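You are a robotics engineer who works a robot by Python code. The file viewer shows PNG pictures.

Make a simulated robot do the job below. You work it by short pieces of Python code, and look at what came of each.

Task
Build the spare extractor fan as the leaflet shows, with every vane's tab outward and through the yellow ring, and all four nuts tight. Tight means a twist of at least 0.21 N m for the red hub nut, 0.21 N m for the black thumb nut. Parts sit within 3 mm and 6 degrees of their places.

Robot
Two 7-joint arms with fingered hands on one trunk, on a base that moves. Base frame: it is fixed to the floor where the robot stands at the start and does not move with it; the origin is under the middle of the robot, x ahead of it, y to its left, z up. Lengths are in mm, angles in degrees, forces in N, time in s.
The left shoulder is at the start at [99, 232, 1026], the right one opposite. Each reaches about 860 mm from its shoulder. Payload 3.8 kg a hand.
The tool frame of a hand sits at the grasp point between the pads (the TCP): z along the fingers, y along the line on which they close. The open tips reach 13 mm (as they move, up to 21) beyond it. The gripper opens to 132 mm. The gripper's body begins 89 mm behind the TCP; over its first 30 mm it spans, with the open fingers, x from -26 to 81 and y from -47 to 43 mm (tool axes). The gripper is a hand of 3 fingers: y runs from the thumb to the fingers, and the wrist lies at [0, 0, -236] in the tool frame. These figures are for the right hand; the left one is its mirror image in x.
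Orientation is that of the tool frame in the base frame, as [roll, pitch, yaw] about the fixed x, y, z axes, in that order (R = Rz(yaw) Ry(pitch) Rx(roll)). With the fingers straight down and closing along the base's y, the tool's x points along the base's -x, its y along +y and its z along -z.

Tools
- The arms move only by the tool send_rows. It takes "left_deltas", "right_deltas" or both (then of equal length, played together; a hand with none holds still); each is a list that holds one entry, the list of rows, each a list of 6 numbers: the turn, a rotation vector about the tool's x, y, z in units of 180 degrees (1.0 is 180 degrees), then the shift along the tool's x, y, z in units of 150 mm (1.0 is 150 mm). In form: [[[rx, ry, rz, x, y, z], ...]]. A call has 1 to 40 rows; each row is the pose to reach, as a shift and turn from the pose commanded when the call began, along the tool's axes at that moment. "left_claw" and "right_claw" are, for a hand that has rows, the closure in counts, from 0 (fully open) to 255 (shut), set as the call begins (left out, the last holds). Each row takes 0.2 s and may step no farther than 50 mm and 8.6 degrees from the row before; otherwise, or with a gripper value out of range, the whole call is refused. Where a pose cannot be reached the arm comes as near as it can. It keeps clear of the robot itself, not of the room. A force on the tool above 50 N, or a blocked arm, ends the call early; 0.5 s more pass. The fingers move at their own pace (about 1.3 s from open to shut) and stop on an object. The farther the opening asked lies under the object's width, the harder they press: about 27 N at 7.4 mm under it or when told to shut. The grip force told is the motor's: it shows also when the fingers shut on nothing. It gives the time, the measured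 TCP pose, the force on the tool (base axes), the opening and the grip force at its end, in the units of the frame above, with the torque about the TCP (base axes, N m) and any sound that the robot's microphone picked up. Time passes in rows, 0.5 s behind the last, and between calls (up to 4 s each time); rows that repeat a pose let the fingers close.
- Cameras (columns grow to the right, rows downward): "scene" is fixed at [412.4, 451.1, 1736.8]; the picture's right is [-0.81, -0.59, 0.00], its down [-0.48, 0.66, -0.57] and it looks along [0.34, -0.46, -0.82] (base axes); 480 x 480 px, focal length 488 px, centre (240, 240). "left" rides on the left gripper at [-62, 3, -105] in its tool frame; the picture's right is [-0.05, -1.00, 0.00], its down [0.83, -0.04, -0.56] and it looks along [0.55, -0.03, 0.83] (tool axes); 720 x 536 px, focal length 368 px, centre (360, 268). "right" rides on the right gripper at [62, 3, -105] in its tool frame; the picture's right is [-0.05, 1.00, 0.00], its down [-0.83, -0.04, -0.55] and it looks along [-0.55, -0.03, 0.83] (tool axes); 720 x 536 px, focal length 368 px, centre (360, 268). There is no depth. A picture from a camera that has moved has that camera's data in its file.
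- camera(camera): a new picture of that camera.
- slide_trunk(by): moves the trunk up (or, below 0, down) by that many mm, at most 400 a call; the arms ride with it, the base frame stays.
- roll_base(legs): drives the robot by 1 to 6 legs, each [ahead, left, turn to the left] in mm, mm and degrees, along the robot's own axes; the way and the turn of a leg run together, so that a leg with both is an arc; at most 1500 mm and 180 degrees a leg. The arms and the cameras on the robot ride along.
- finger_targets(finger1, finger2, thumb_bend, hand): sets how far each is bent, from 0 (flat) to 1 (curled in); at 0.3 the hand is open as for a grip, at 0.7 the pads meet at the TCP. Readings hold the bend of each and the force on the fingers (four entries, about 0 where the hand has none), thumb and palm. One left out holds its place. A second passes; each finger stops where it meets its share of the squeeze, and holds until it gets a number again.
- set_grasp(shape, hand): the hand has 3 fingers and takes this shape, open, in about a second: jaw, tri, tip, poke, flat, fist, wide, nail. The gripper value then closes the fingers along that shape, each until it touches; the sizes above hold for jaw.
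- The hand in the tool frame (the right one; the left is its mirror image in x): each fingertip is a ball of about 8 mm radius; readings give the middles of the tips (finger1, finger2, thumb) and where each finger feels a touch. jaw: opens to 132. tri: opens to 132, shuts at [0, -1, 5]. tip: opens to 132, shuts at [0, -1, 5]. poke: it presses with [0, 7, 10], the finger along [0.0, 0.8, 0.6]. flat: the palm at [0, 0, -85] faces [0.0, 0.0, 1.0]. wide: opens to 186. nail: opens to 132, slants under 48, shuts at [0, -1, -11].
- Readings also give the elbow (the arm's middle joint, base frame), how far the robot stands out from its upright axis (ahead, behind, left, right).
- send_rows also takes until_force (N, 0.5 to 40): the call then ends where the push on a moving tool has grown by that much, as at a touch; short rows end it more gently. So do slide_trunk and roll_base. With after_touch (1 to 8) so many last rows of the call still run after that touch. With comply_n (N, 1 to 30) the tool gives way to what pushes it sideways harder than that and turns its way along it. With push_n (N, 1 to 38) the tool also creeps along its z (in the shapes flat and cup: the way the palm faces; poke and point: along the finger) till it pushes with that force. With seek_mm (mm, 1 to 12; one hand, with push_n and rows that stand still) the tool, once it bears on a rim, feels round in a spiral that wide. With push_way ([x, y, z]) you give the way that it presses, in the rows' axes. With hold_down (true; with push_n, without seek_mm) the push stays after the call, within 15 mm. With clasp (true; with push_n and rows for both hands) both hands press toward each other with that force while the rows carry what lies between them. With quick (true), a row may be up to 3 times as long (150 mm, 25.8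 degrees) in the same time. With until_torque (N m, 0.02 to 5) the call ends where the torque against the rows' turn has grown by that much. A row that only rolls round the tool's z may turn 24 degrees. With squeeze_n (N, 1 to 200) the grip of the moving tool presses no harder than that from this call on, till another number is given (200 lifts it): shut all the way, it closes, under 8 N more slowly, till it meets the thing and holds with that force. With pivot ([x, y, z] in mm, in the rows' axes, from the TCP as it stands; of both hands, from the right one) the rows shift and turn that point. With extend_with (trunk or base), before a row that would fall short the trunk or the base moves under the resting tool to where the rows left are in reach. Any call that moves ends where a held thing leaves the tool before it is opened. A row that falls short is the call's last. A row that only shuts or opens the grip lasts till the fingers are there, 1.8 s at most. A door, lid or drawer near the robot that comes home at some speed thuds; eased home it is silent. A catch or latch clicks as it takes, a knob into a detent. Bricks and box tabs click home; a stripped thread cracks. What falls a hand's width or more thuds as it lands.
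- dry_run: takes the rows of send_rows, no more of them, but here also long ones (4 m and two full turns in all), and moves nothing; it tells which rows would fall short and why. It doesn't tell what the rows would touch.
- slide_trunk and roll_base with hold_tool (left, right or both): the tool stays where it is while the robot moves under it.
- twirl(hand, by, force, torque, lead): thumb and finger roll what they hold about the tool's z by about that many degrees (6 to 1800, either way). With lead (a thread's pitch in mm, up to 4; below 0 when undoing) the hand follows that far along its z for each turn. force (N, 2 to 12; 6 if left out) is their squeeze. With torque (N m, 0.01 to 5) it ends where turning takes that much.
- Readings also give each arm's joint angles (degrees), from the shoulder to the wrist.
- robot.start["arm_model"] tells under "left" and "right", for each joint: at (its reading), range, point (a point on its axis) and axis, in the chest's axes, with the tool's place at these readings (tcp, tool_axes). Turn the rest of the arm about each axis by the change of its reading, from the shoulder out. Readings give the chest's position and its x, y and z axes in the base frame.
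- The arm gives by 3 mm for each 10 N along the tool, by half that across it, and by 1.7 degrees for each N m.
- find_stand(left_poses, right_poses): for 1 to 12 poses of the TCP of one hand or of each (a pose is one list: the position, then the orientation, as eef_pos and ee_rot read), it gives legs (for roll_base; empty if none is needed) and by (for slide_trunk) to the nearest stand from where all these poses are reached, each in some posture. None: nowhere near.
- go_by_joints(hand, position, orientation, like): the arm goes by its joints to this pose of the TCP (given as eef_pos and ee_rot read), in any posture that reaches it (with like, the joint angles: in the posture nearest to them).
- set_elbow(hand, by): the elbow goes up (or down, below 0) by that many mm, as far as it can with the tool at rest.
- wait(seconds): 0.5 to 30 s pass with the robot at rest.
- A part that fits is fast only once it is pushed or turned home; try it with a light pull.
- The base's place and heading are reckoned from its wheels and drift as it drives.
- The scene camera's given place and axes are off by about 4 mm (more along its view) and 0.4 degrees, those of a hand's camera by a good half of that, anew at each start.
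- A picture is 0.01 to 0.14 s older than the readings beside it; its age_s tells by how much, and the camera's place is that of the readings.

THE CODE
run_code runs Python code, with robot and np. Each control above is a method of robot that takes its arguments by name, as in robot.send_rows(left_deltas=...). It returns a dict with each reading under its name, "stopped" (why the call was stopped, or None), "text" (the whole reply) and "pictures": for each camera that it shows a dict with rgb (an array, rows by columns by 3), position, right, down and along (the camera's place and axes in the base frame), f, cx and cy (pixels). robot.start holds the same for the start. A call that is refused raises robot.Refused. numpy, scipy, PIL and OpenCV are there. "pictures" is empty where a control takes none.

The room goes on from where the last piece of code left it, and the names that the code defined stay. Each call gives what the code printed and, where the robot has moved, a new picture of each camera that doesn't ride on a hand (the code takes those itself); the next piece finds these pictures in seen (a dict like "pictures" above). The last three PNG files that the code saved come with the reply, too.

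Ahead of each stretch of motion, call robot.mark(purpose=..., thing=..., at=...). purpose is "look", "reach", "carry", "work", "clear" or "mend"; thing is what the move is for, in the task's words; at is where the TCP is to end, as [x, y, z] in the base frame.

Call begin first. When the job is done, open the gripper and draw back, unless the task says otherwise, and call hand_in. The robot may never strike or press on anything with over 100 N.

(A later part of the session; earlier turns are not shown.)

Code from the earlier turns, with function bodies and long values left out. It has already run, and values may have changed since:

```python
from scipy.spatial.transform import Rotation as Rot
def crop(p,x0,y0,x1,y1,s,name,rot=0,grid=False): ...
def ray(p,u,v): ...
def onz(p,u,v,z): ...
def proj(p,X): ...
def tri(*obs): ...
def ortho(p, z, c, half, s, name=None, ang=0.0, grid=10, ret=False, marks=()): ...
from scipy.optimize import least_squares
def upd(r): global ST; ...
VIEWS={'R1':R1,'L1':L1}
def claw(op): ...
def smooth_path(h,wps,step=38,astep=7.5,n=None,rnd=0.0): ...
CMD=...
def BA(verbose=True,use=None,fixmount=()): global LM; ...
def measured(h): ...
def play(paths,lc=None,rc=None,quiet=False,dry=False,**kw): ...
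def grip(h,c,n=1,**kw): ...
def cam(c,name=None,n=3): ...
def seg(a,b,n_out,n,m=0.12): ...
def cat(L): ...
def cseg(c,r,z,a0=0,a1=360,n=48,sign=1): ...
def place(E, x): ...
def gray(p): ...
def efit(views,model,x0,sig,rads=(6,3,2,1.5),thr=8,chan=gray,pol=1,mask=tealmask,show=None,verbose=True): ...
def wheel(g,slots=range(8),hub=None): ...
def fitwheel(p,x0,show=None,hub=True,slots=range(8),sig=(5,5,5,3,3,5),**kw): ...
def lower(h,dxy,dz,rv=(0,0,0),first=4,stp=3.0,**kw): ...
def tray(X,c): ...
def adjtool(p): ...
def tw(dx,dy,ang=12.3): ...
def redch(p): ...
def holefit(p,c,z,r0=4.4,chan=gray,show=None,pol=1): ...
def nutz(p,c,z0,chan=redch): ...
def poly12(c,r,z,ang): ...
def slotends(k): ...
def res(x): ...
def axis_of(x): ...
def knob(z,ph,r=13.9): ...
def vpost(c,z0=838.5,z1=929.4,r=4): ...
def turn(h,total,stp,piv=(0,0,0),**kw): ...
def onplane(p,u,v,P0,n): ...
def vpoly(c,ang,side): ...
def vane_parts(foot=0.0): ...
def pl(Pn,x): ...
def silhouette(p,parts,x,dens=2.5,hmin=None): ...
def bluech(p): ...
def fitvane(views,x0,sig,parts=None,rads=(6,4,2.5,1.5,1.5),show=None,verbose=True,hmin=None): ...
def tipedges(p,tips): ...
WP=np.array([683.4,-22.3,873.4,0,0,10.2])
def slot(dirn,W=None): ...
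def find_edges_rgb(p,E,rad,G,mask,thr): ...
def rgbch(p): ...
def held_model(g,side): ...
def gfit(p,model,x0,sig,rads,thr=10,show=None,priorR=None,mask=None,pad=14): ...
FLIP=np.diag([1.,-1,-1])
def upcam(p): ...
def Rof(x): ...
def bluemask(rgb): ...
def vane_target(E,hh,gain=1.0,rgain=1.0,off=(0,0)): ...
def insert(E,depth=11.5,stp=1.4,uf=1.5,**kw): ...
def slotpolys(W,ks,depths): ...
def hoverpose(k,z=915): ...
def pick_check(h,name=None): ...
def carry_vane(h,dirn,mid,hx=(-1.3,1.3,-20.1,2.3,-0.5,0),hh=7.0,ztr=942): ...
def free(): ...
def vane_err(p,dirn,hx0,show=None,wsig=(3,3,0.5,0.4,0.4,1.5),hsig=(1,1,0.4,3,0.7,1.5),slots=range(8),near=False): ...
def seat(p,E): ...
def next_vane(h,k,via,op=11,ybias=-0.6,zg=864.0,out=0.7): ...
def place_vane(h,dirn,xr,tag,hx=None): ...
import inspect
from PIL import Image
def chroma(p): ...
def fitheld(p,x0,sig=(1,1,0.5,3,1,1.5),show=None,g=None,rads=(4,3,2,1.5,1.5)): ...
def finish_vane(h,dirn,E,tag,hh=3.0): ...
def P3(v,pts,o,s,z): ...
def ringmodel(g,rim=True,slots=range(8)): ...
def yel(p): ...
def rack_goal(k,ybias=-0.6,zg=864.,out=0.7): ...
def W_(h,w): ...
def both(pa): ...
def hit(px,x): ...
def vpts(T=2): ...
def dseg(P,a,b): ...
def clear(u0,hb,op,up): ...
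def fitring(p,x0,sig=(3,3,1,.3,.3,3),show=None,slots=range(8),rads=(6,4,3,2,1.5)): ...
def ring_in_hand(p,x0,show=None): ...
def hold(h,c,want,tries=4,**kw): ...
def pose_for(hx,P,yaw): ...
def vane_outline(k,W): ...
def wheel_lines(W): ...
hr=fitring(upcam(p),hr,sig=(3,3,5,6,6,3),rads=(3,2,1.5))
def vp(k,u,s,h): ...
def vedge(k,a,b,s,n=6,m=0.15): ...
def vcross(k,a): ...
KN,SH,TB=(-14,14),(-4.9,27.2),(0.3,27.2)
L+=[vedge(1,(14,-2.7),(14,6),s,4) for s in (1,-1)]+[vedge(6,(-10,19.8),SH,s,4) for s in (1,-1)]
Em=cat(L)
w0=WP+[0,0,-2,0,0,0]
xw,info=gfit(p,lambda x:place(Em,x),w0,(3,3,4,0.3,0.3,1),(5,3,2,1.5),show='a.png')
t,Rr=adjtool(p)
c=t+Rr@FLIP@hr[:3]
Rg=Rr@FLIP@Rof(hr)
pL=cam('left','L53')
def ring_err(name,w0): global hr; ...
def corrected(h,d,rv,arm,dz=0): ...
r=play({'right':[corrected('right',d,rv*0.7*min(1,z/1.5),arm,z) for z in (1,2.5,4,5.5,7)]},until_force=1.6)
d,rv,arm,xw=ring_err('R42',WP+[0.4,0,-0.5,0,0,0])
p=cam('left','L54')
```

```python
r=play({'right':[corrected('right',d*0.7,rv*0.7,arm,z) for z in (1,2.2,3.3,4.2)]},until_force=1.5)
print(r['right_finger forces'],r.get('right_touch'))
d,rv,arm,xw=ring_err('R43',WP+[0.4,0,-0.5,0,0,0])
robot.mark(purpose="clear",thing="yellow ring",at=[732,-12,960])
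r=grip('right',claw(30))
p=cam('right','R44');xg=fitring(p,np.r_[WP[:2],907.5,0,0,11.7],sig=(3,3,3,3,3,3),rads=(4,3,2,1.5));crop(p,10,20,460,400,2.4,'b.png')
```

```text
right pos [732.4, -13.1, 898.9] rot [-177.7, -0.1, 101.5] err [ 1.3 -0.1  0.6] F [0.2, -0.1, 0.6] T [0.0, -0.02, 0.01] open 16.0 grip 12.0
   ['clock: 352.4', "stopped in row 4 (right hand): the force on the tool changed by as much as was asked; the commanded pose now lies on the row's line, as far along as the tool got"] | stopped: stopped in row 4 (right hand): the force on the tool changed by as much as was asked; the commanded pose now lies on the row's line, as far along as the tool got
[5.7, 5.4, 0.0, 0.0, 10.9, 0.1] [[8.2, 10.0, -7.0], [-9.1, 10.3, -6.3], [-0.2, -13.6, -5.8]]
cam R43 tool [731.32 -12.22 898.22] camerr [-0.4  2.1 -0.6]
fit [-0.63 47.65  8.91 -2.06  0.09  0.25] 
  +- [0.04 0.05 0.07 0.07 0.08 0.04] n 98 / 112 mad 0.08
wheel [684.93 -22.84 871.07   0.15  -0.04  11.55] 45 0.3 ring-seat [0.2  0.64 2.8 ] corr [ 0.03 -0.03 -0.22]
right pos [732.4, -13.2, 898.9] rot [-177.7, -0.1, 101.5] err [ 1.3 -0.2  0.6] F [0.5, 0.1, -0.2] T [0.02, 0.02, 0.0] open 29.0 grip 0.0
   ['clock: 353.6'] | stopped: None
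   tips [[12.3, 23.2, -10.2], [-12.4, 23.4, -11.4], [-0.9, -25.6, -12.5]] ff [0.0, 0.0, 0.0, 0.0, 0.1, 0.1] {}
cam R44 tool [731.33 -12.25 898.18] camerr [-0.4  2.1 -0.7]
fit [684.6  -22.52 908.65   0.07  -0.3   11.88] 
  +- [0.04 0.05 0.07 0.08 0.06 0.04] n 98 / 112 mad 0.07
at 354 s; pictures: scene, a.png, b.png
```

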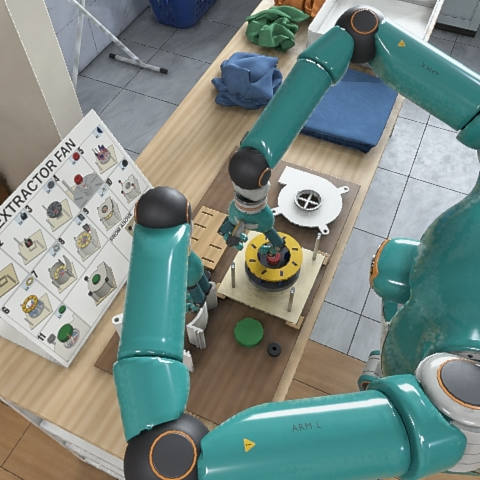

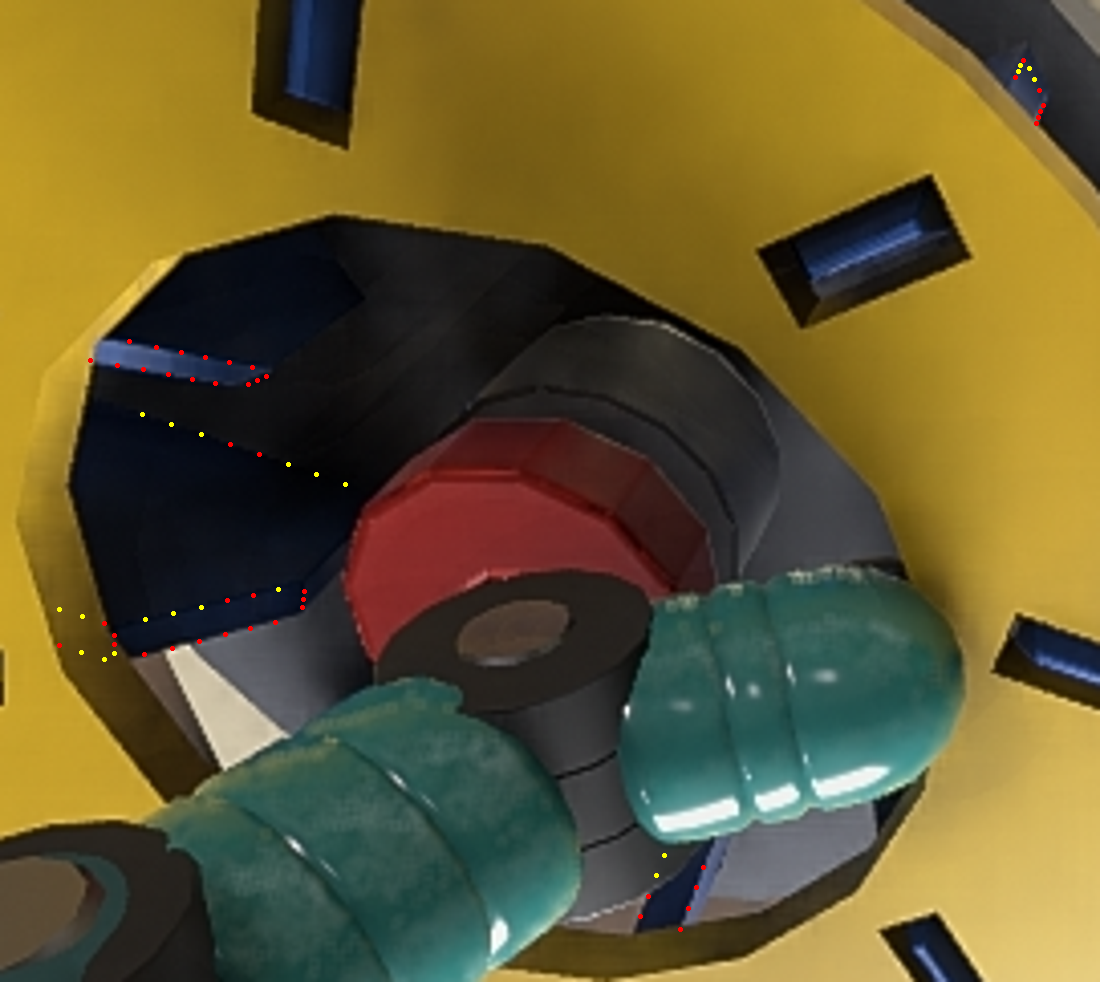

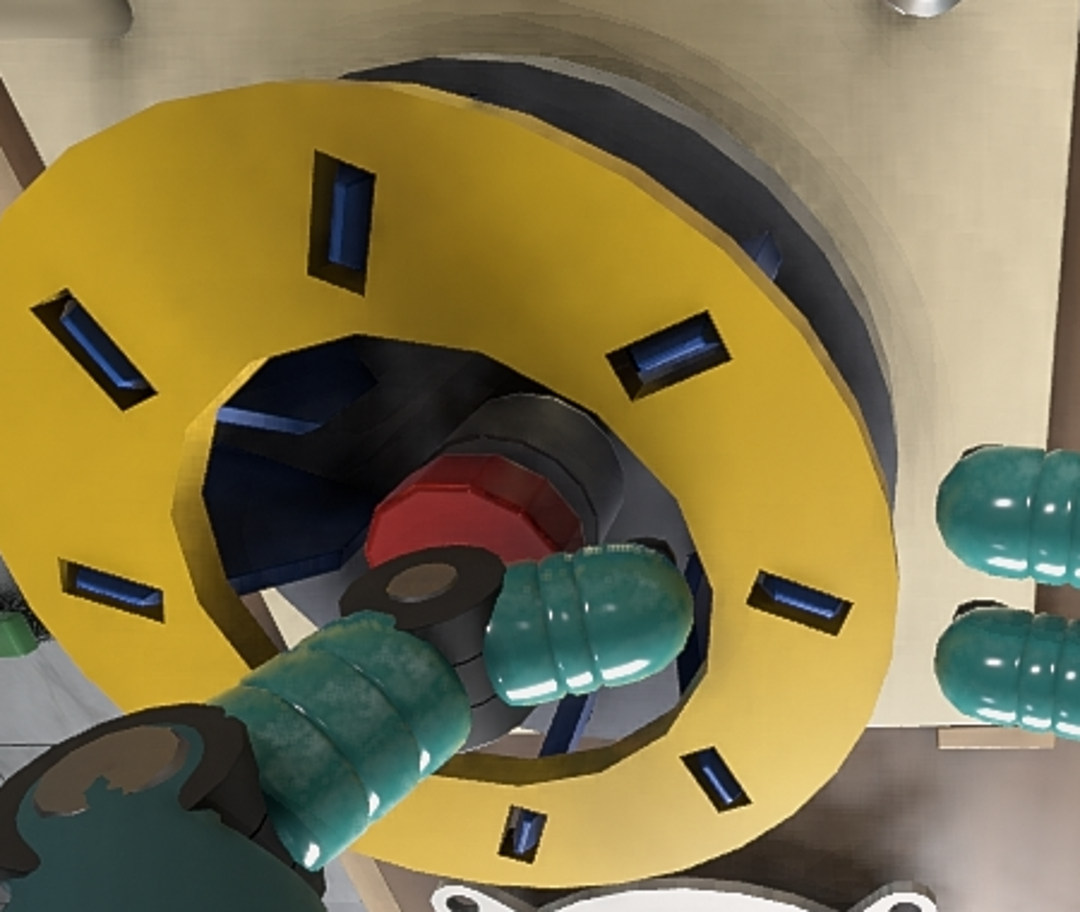

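```python
p=VIEWS['R27'];x0=fitring(p,[880.42,-174.88,837.01,0,0,4.25])
def inner(t,ks,r=32.): 
    V=lambda k,z:np.array([r*np.cos(np.radians(22.5*k)),r*np.sin(np.radians(22.5*k)),z])
    return cat([seg(V(k,-t),V(k+1,-t),(0,0,1),5,0.2) for k in ks])
x,info=gfit(p,lambda x:place(cat([inner(0,range(16),x[1]),inner(x[0],range(10,14),x[1])]),x0),[5.5,32],(2,2),(3,2,1.5),show='a.png',thr=5);print('thickness, ri',x,info)
# tab tips in R44
p=VIEWS['R44']
def tips(h): return cat([seg(vp(k,2.3,s*0.25,h),vp(k,9.2,s*0.25,h),(0,0,1),5,0.1) for k in (0,1,2,3,4,7) for s in (1,-1)])
c=np.array([925,-280,880.])
for k,p in VIEWS.items():
    uv=proj(p,c[None])[0];d=(c-p['position'])@p['along']
    if d>0 and 20<uv[0]<p['rgb'].shape[1]-20 and 20<uv[1]<p['rgb'].shape[0]-20 and k[0]=='R': print(k,uv.round(),round(d),(p['position']).round(),end=' | ')
crop(VIEWS['R2'],220,240,320,350,9,'b.png',grid=10)
crop(VIEWS['R26'],400,290,560,536,4,'c.png',grid=20)
```

```text
fit [ 880.42 -174.88  837.      0.07   -0.21    4.25] 
  +- [0.03 0.04 0.08 0.09 0.09 0.04] n 112 / 112 mad 0.07
thickness, ri [ 6.83 32.09] {'n': 60, 'N': 100, 'mad': 0.7, 'sd': array([0.22, 0.08])}
R1 [223. 296.] 488 [ 606. -137. 1267.] | R2 [264. 292.] 421 [ 651. -325. 1215.] | R3 [265. 292.] 420 [ 652. -326. 1215.] | R25 [418. 265.] 251 [ 883. -143. 1090.] | R26 [446. 459.] 171 [ 881. -112.  973.] | R28 [453. 490.] 158 [ 881. -114.  959.] | R29 [472. 515.] 151 [ 875. -113.  949.] | R30 [472. 514.] 151 [ 875. -113.  949.] | R32 [468. 500.] 155 [ 875. -114.  954.] | R33 [352. 477.] 166 [ 924. -109.  966.] |
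at 354 s; pictures: a.png, b.png, c.png
```

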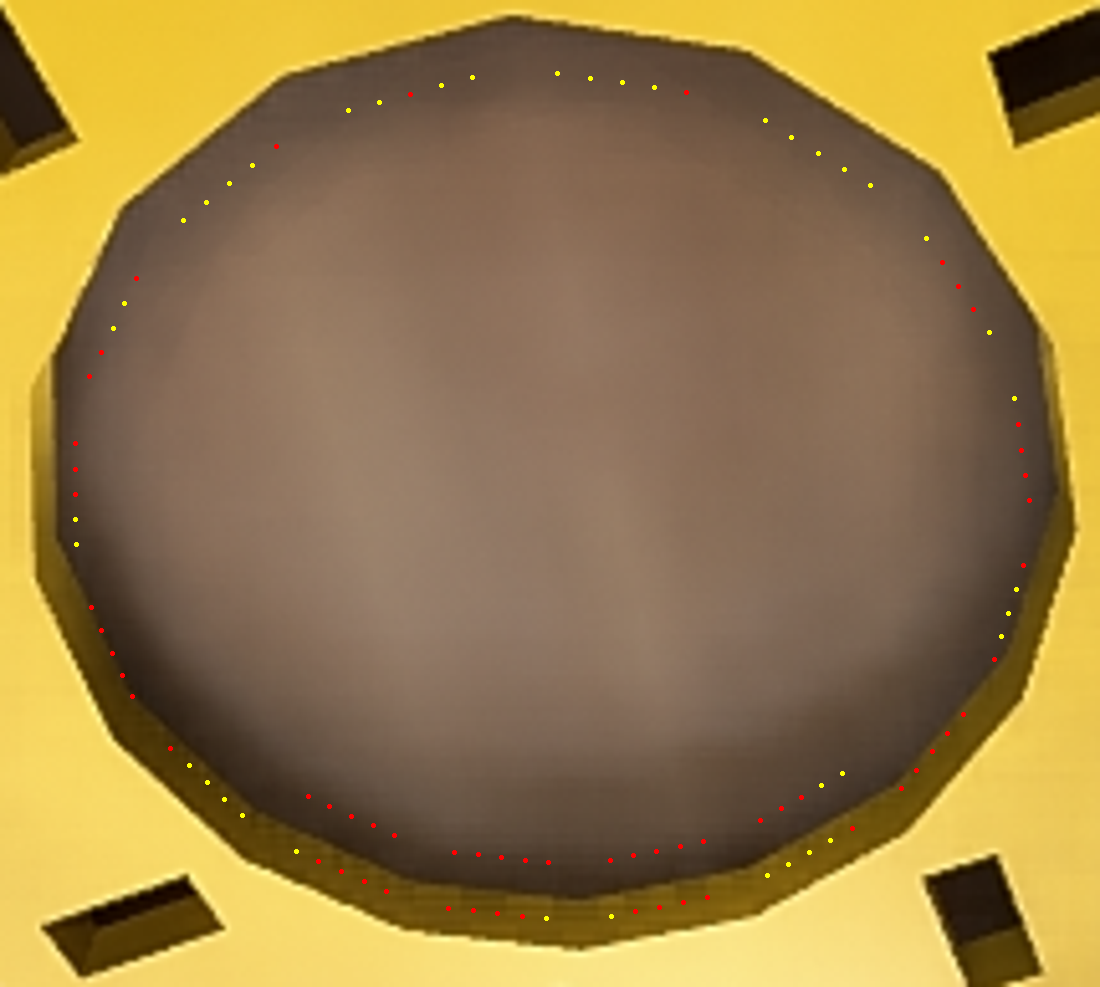

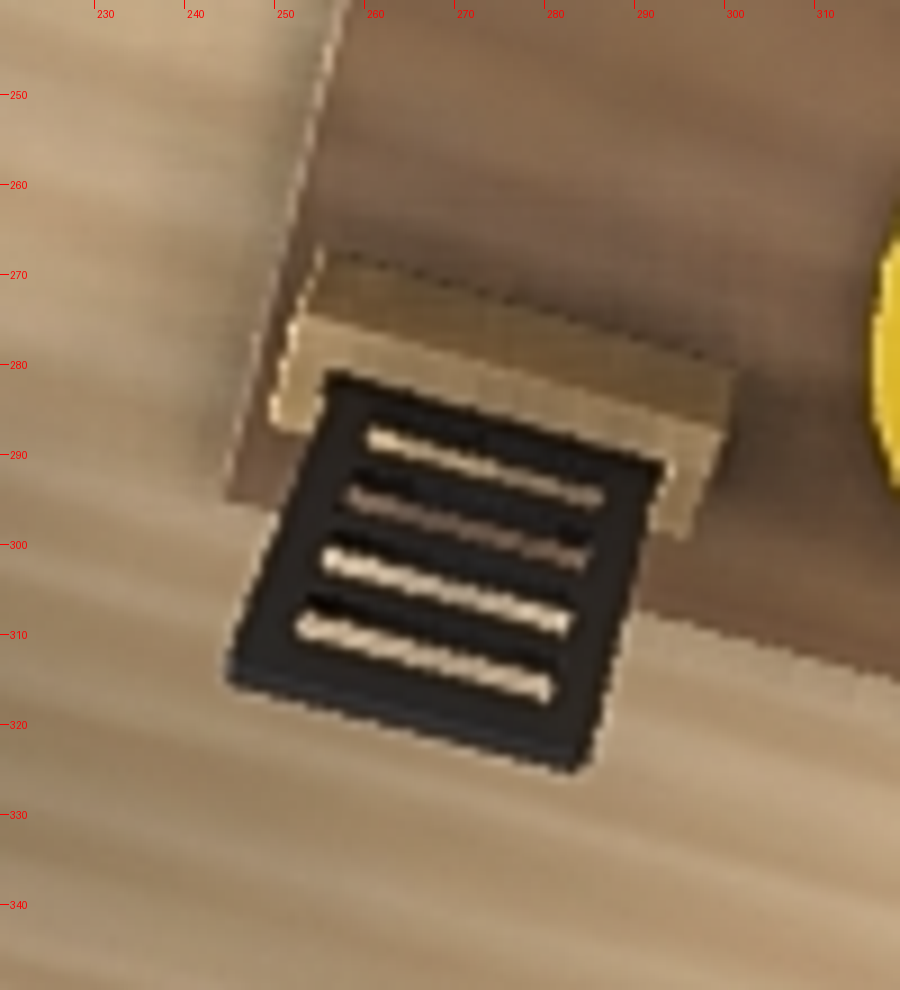

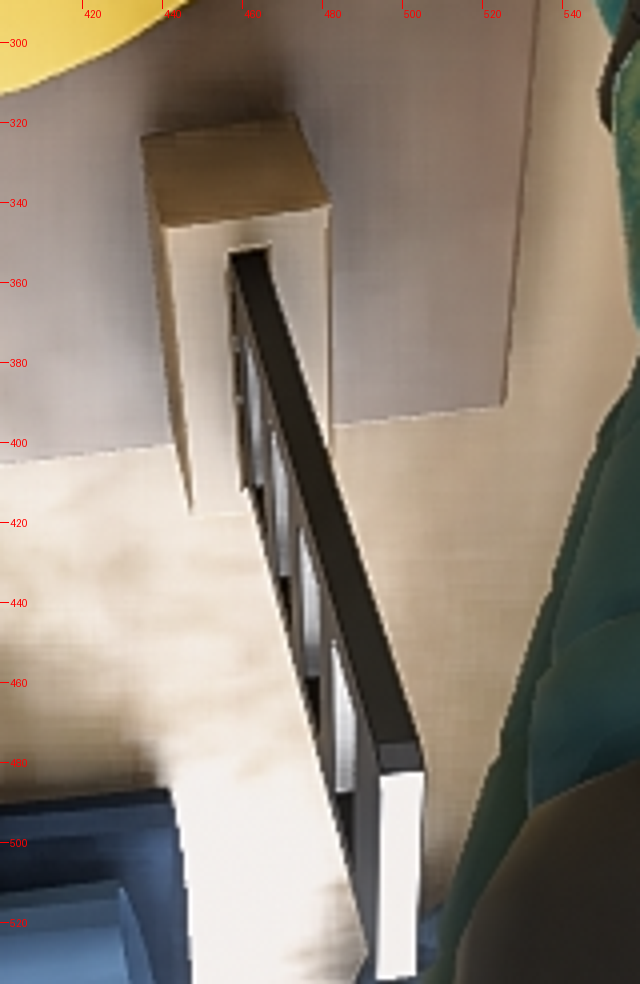

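```python
p=VIEWS['R27']
x,info=gfit(p,lambda x:place(cat([inner(0,range(16),x[1]),inner(x[0],range(10,14),x[1])]),x0),[5.5,35.3],(2,2),(3,2,1.5),thr=5);print('thickness, ri',x,info)
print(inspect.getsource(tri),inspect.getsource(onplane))
def TRI(obs):
    A=np.zeros((3,3));b=np.zeros(3);L=[]
    for v,uv in obs:
        p=VIEWS[v];d=ray(p,*uv);d/=np.linalg.norm(d);M=np.eye(3)-np.outer(d,d);L.append((p,uv))
        A+=M;b+=M@p['position']
    X=np.linalg.solve(A,b)
    X=least_squares(lambda X:np.concatenate([proj(p,X[None])[0]-uv for p,uv in L]),X).x
    return X,[np.round(proj(p,X[None])[0]-uv,1).tolist() for p,uv in L]
crop(VIEWS['R33'],320,310,440,536,4.5,'a.png',grid=10)
crop(VIEWS['R1'],180,250,280,350,9,'b.png',grid=10)
crop(VIEWS['L46'],350,470,420,536,12,'c.png',grid=10)
```

```text
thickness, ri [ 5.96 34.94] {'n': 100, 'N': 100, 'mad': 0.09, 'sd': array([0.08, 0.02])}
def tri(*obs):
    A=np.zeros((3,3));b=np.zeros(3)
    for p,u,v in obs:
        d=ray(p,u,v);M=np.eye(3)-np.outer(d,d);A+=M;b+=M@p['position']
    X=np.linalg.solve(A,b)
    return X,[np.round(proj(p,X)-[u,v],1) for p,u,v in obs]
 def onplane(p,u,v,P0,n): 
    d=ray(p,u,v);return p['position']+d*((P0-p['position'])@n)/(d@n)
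at 354 s; pictures: a.png, b.png, c.png
```

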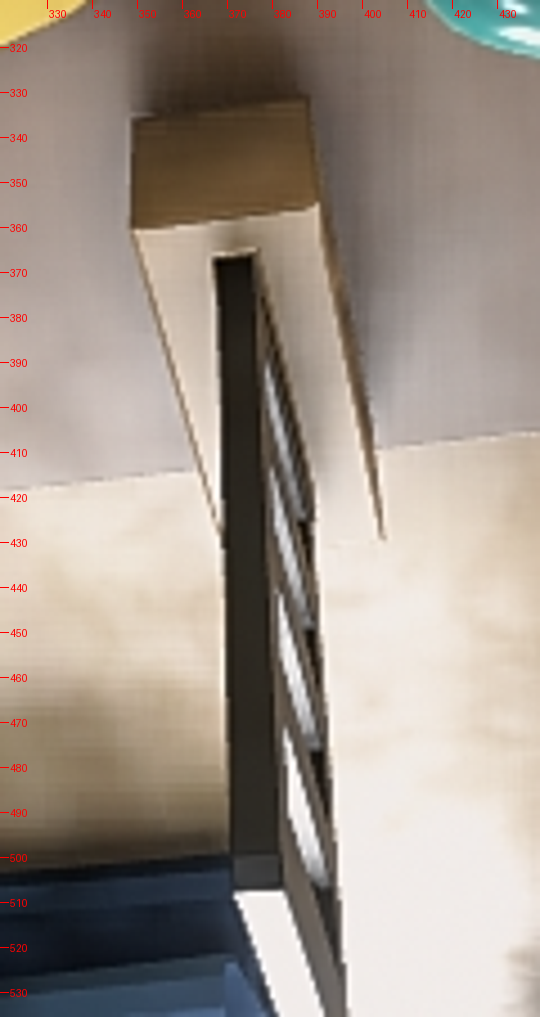

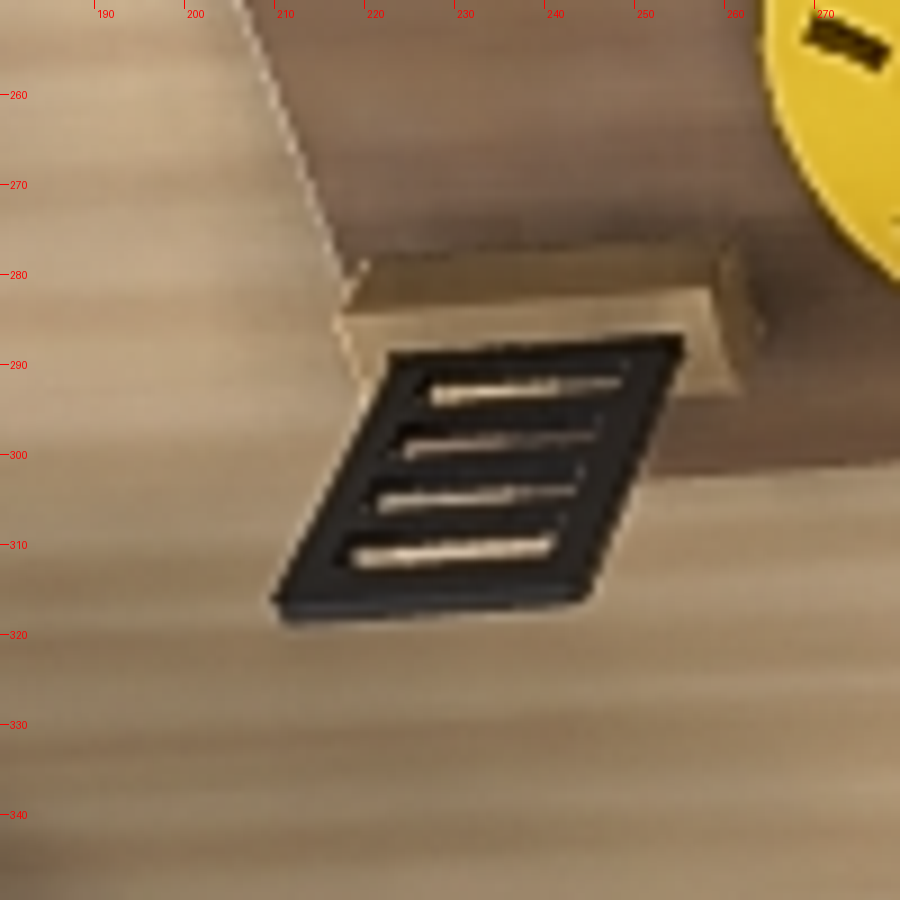

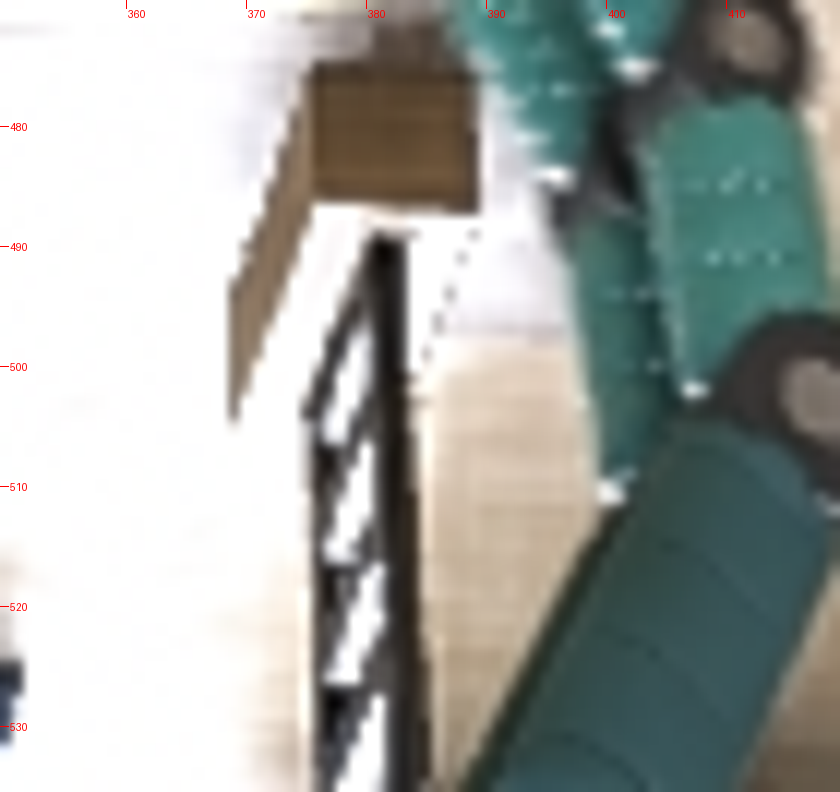

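```python
for nm,a,b in [('topA',(495,483),(371.8,507.8)),('topB',(506,482.5),(382.9,507.3)),('chA',(495,476),(371.3,500)),('chB',(504.75,475.5),(382.2,499.6)),('baseA',(457.25,353.25),(367.8,367.3)),('baseB',(467,352.5),(376.4,366.9))]:
    print(nm,TRI([('R26',a),('R33',b)]))
print('far',onz(VIEWS['R26'],493.75,534.5,908),onz(VIEWS['R26'],503.75,533.75,908))
print('R2',[onz(VIEWS['R2'],220+a/9,240+b/9,908).round(1) for a,b in ((228,690),(580,772))])
print('R1',[onz(VIEWS['R1'],180+a/9,250+b/9,908).round(1) for a,b in ((283,627),(588,612))])
# housing outlet
pL=VIEWS['L32'];ortho(pL,908.5,np.array([790,185])+tw(-78,55,11.6),35,14,'a.png',ang=11.6,grid=5)
```

```text
topA (array([ 931.53, -245.3 ,  907.48]), [[-0.0, -0.2], [0.0, 0.2]])
topB (array([ 935.25, -244.72,  907.55]), [[-0.0, -0.2], [0.0, 0.2]])
chA (array([ 931.3 , -242.73,  906.28]), [[-0.1, -0.5], [0.1, 0.5]])
chB (array([ 935.03, -243.3 ,  905.82]), [[-0.1, -0.4], [0.1, 0.3]])
baseA (array([ 931.32, -244.13,  847.47]), [[-0.0, -0.2], [0.0, 0.2]])
baseB (array([ 935.18, -241.66,  849.28]), [[-0.0, -0.2], [0.0, 0.1]])
far [ 940.03 -285.93  908.  ] [ 943.98 -285.14  908.  ]
R2 [array([ 943.8, -287.4,  908. ]), array([ 933.2, -245.1,  908. ])]
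R1 [array([ 943. , -287.2,  908. ]), array([ 935. , -243.7,  908. ])]
at 354 s; pictures: a.png
```

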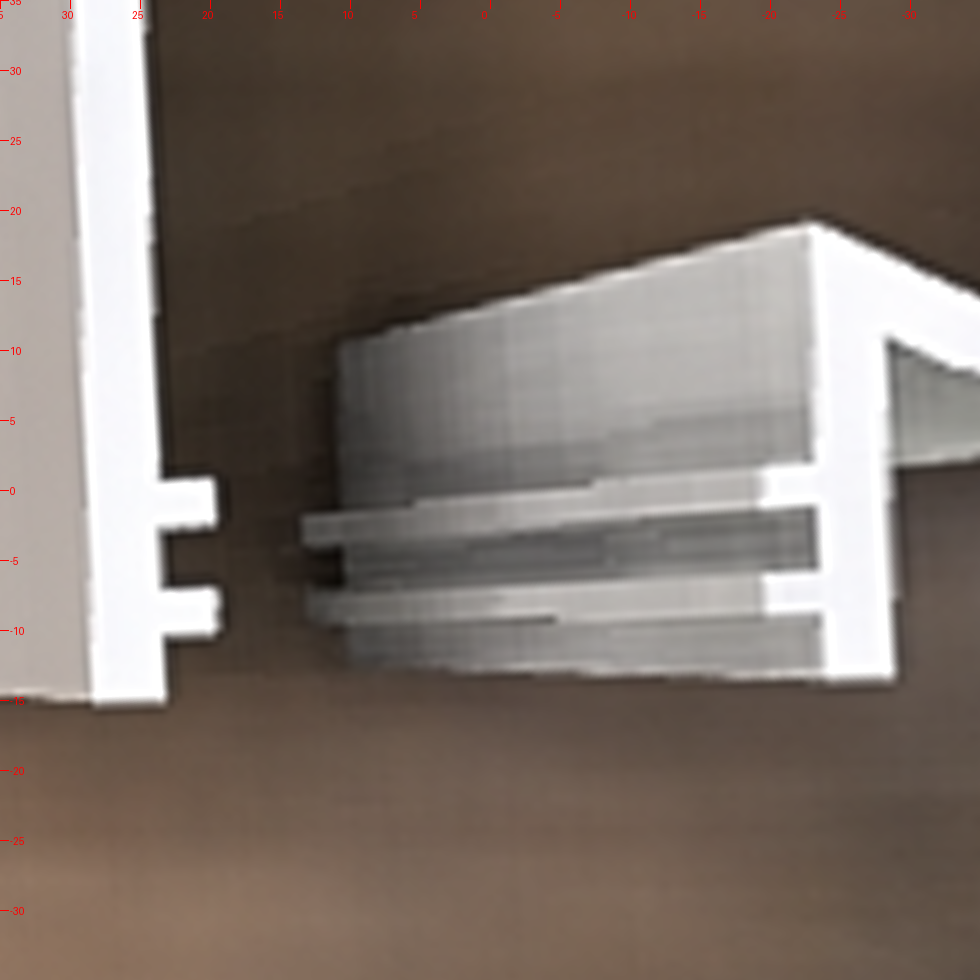

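```python
r=upd(robot.set_grasp(shape='wide',hand='left'));print(r['left_opening'],r['left_fingertips'])
HC=np.array([790,185.])+tw(2,1,11.6)
p,Rr=CMD['right']
pr=smooth_path('right',W_('right',[(p+[0,0,20],Rr),(p+[15,-15,50],101.7),((900,-225,975),102),((937.7,-265.2,965),102)]))
pl_=smooth_path('left',W_('left',[(np.r_[HC,965],-78.1)]),step=15)
paths=both({'left':[CMD['left']]*2+pl_,'right':pr});play(paths,dry=True)
robot.mark(purpose="reach",thing="white housing",at=[float(HC[0]),float(HC[1]),890])
r=play(paths)
p=cam('left','L55');Image.fromarray(p['rgb']).resize((1440,1072),Image.BICUBIC).save('a.png')
p=cam('right','R45');Image.fromarray(p['rgb']).resize((1080,804),Image.BICUBIC).save('b.png')
p=cam('scene');crop(p,90,180,350,400,4,'c.png')
```

```text
153.0 [[-12.0, 99.6, -10.3], [11.7, 98.0, -9.6], [0.0, -98.6, -10.6]]
12 every row is in reach
left pos [790.5, 185.4, 965.2] rot [179.7, -0.1, -78.0] err [-1.3 -1.   0.2] F [0.3, -0.5, -0.3] T [0.01, -0.04, 0.01] open 185.1 grip 0.0
right pos [938.5, -266.0, 965.1] rot [-179.4, 0.1, 102.0] err [ 0.8 -0.8  0.1] F [-0.6, 0.0, 0.1] T [0.03, -0.01, -0.02] open 29.7 grip 0.0
   ['clock: 357.5'] | stopped: None
cam L55 tool [790.47 185.62 965.17] camerr [-2.6 -1.4  0.3]
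cam R45 tool [ 937.84 -264.74  964.36] camerr [-0.2  1.8 -1.8]
at 357 s; pictures: scene, a.png, b.png, c.png
```

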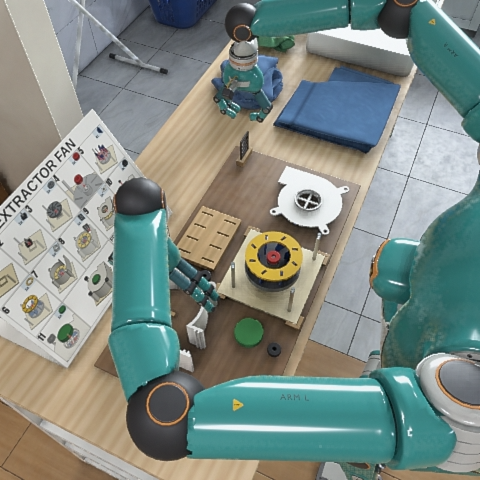

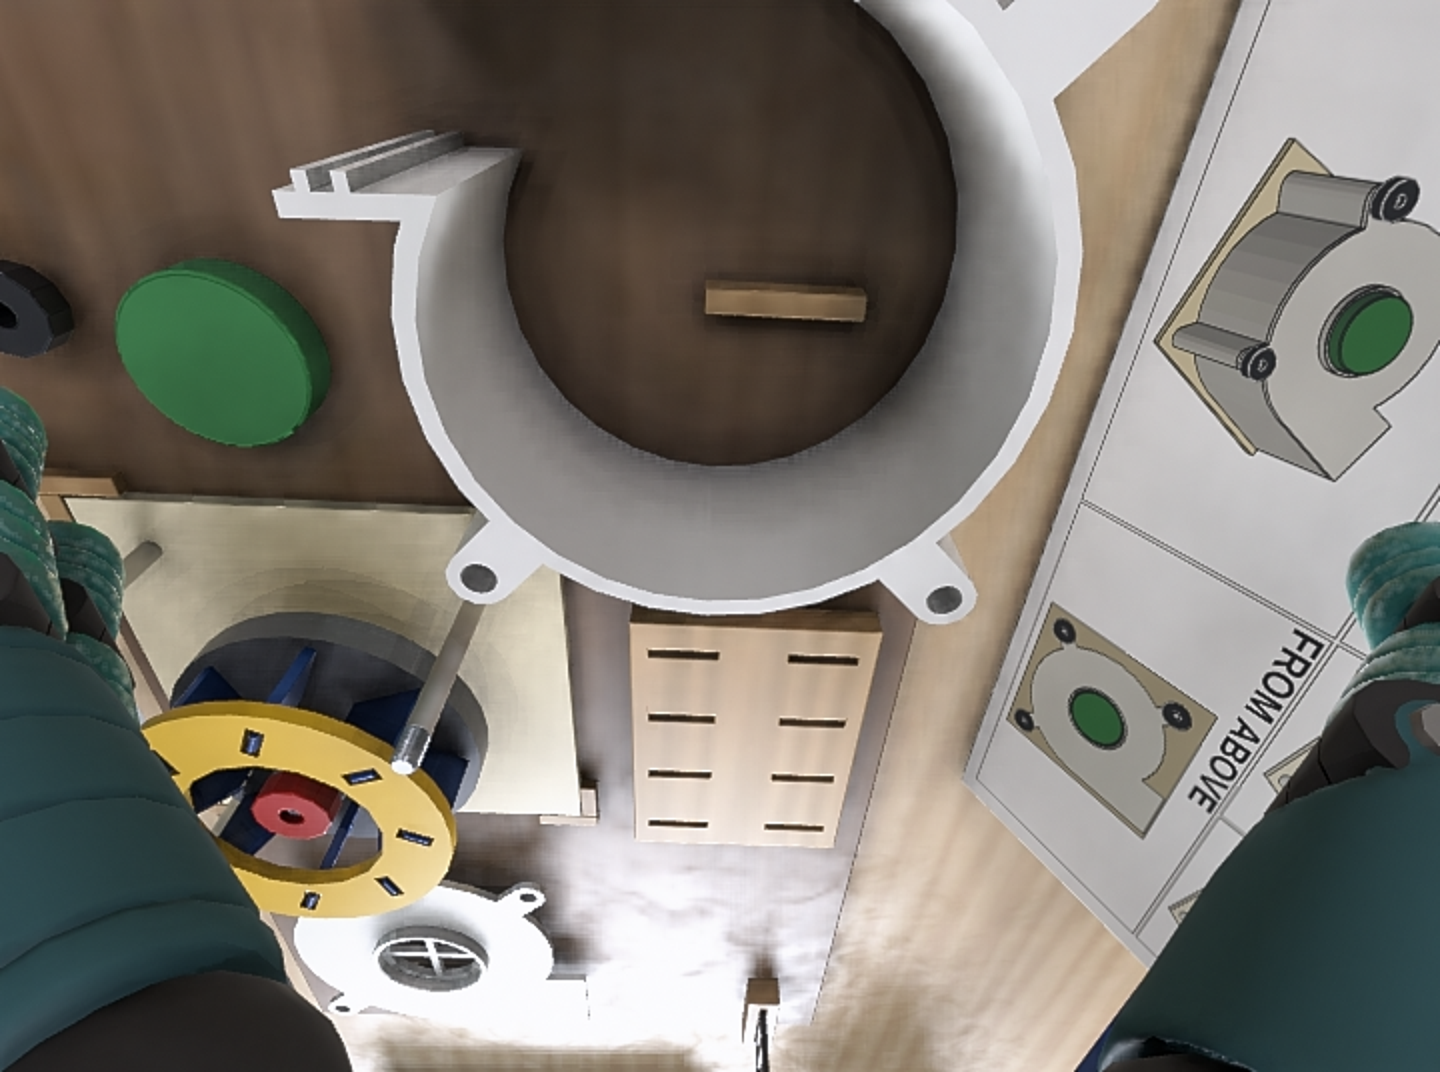

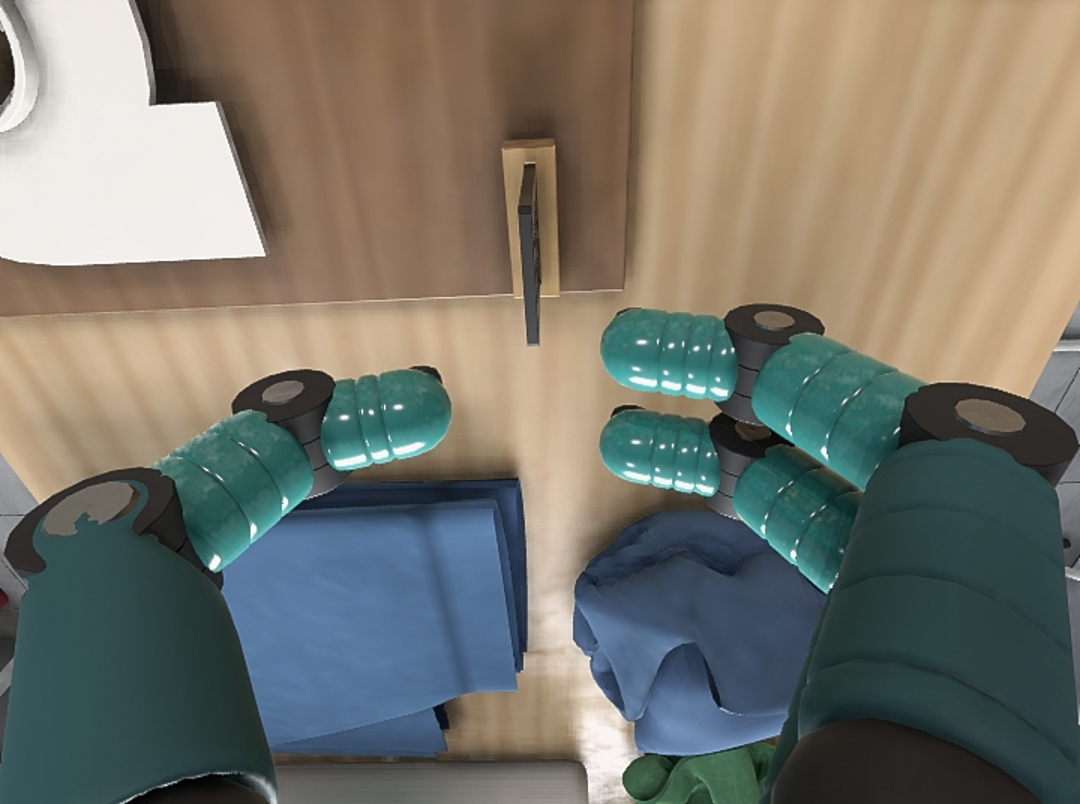

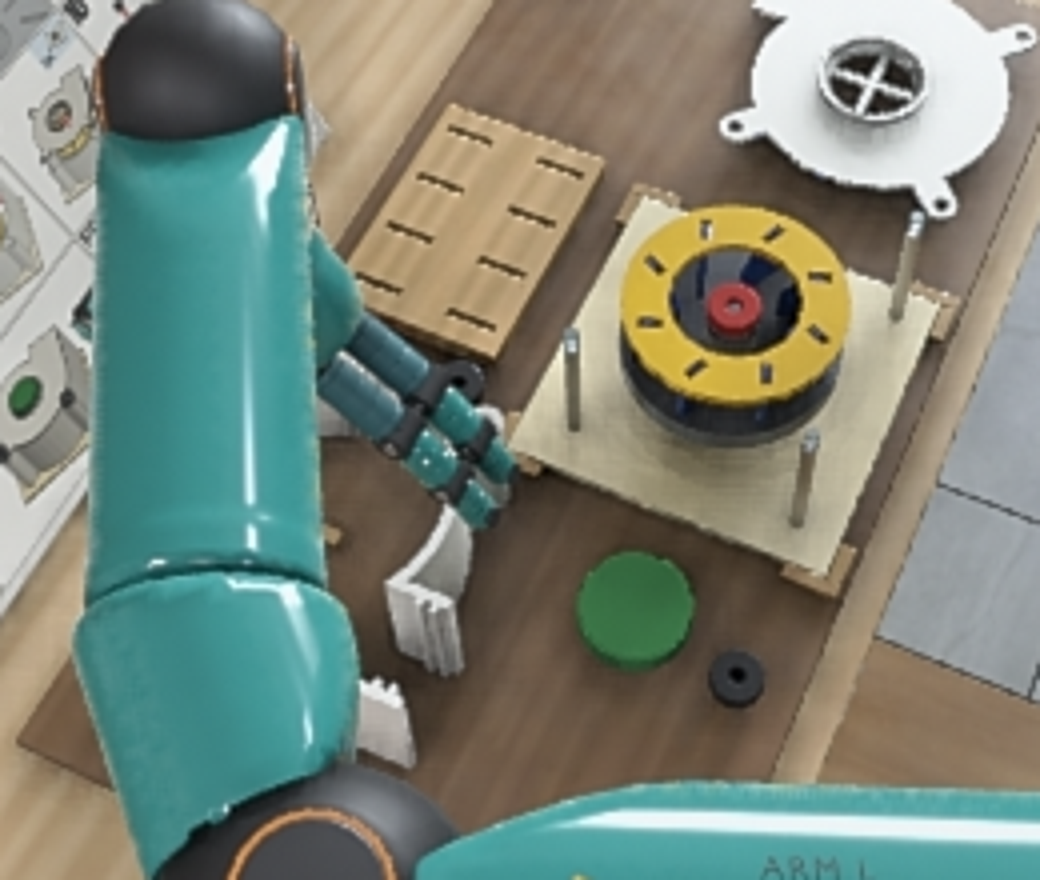

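```python
def hitx(v,px,x):
    pu=upcam(VIEWS[v]);d=ray(pu,*px);return (pu['position']+d*(x-pu['position'][0])/d[0]).round(1)
print('open132 thumb kn',hitx('R27',(95.3,263.3),8),'pair kn',hitx('R27',(620.7,205.3),20))
print('open111 thumb kn',hitx('R30',(111.3,265.3),8),'pair kn',hitx('R30',(600,206),20))
# housing model: frame with the origin at the middle between lugs 1 and 3, axes as the assembled fan (outlet at +x,-y)
HL={'h3':(-64,-70),'h2':(-64,70),'h1':(64,70)}
def fitH(v,x0,show=None,lugs=('h1','h2','h3'),r=4.7):
    Eh=cat([cseg(HL[k],r,0,n=16) for k in lugs]);return gfit(VIEWS[v],lambda x:place(Eh,x),x0,(3,3,2,.3,.3,2),(4,3,2,1.5),show=show)
c=(np.array(LM['h1'])+np.array(LM['h3']))/2
for v,l in (('L2',('h1','h2','h3')),('L32',('h1','h3')),('L55',('h1','h2'))):
    x,info=fitH(v,np.r_[c[:2],908.6,0,0,191.9],lugs=l);print(v,x,info['n'],info['mad'])
HP=x.copy()
ortho(VIEWS['L55'],x[2],x[:2],105,5,'a.png',ang=x[5],grid=10)
x2,_=fitH('L2',x);ortho(VIEWS['L2'],x2[2],x2[:2],105,5,'b.png',ang=x2[5],grid=10)
x3,_=fitH('L32',x,lugs=('h1','h3'));ortho(VIEWS['L32'],x3[2],x3[:2],105,5,'c.png',ang=x3[5],grid=10)
```

```text
open132 thumb kn [ 8.  72.3 17. ] pair kn [ 20.  -70.2  19.6]
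open111 thumb kn [ 8.  66.8 18.5] pair kn [ 20.  -65.1  19.4]
L2 [790.15 191.6  908.84   0.16  -0.   191.89] 48 0.1
L32 [789.99 191.39 908.86   0.11  -0.1  191.77] 32 0.14
L55 [790.43 191.95 908.99  -0.1   -0.01 191.55] 32 0.18
at 357 s; pictures: a.png, b.png, c.png
```

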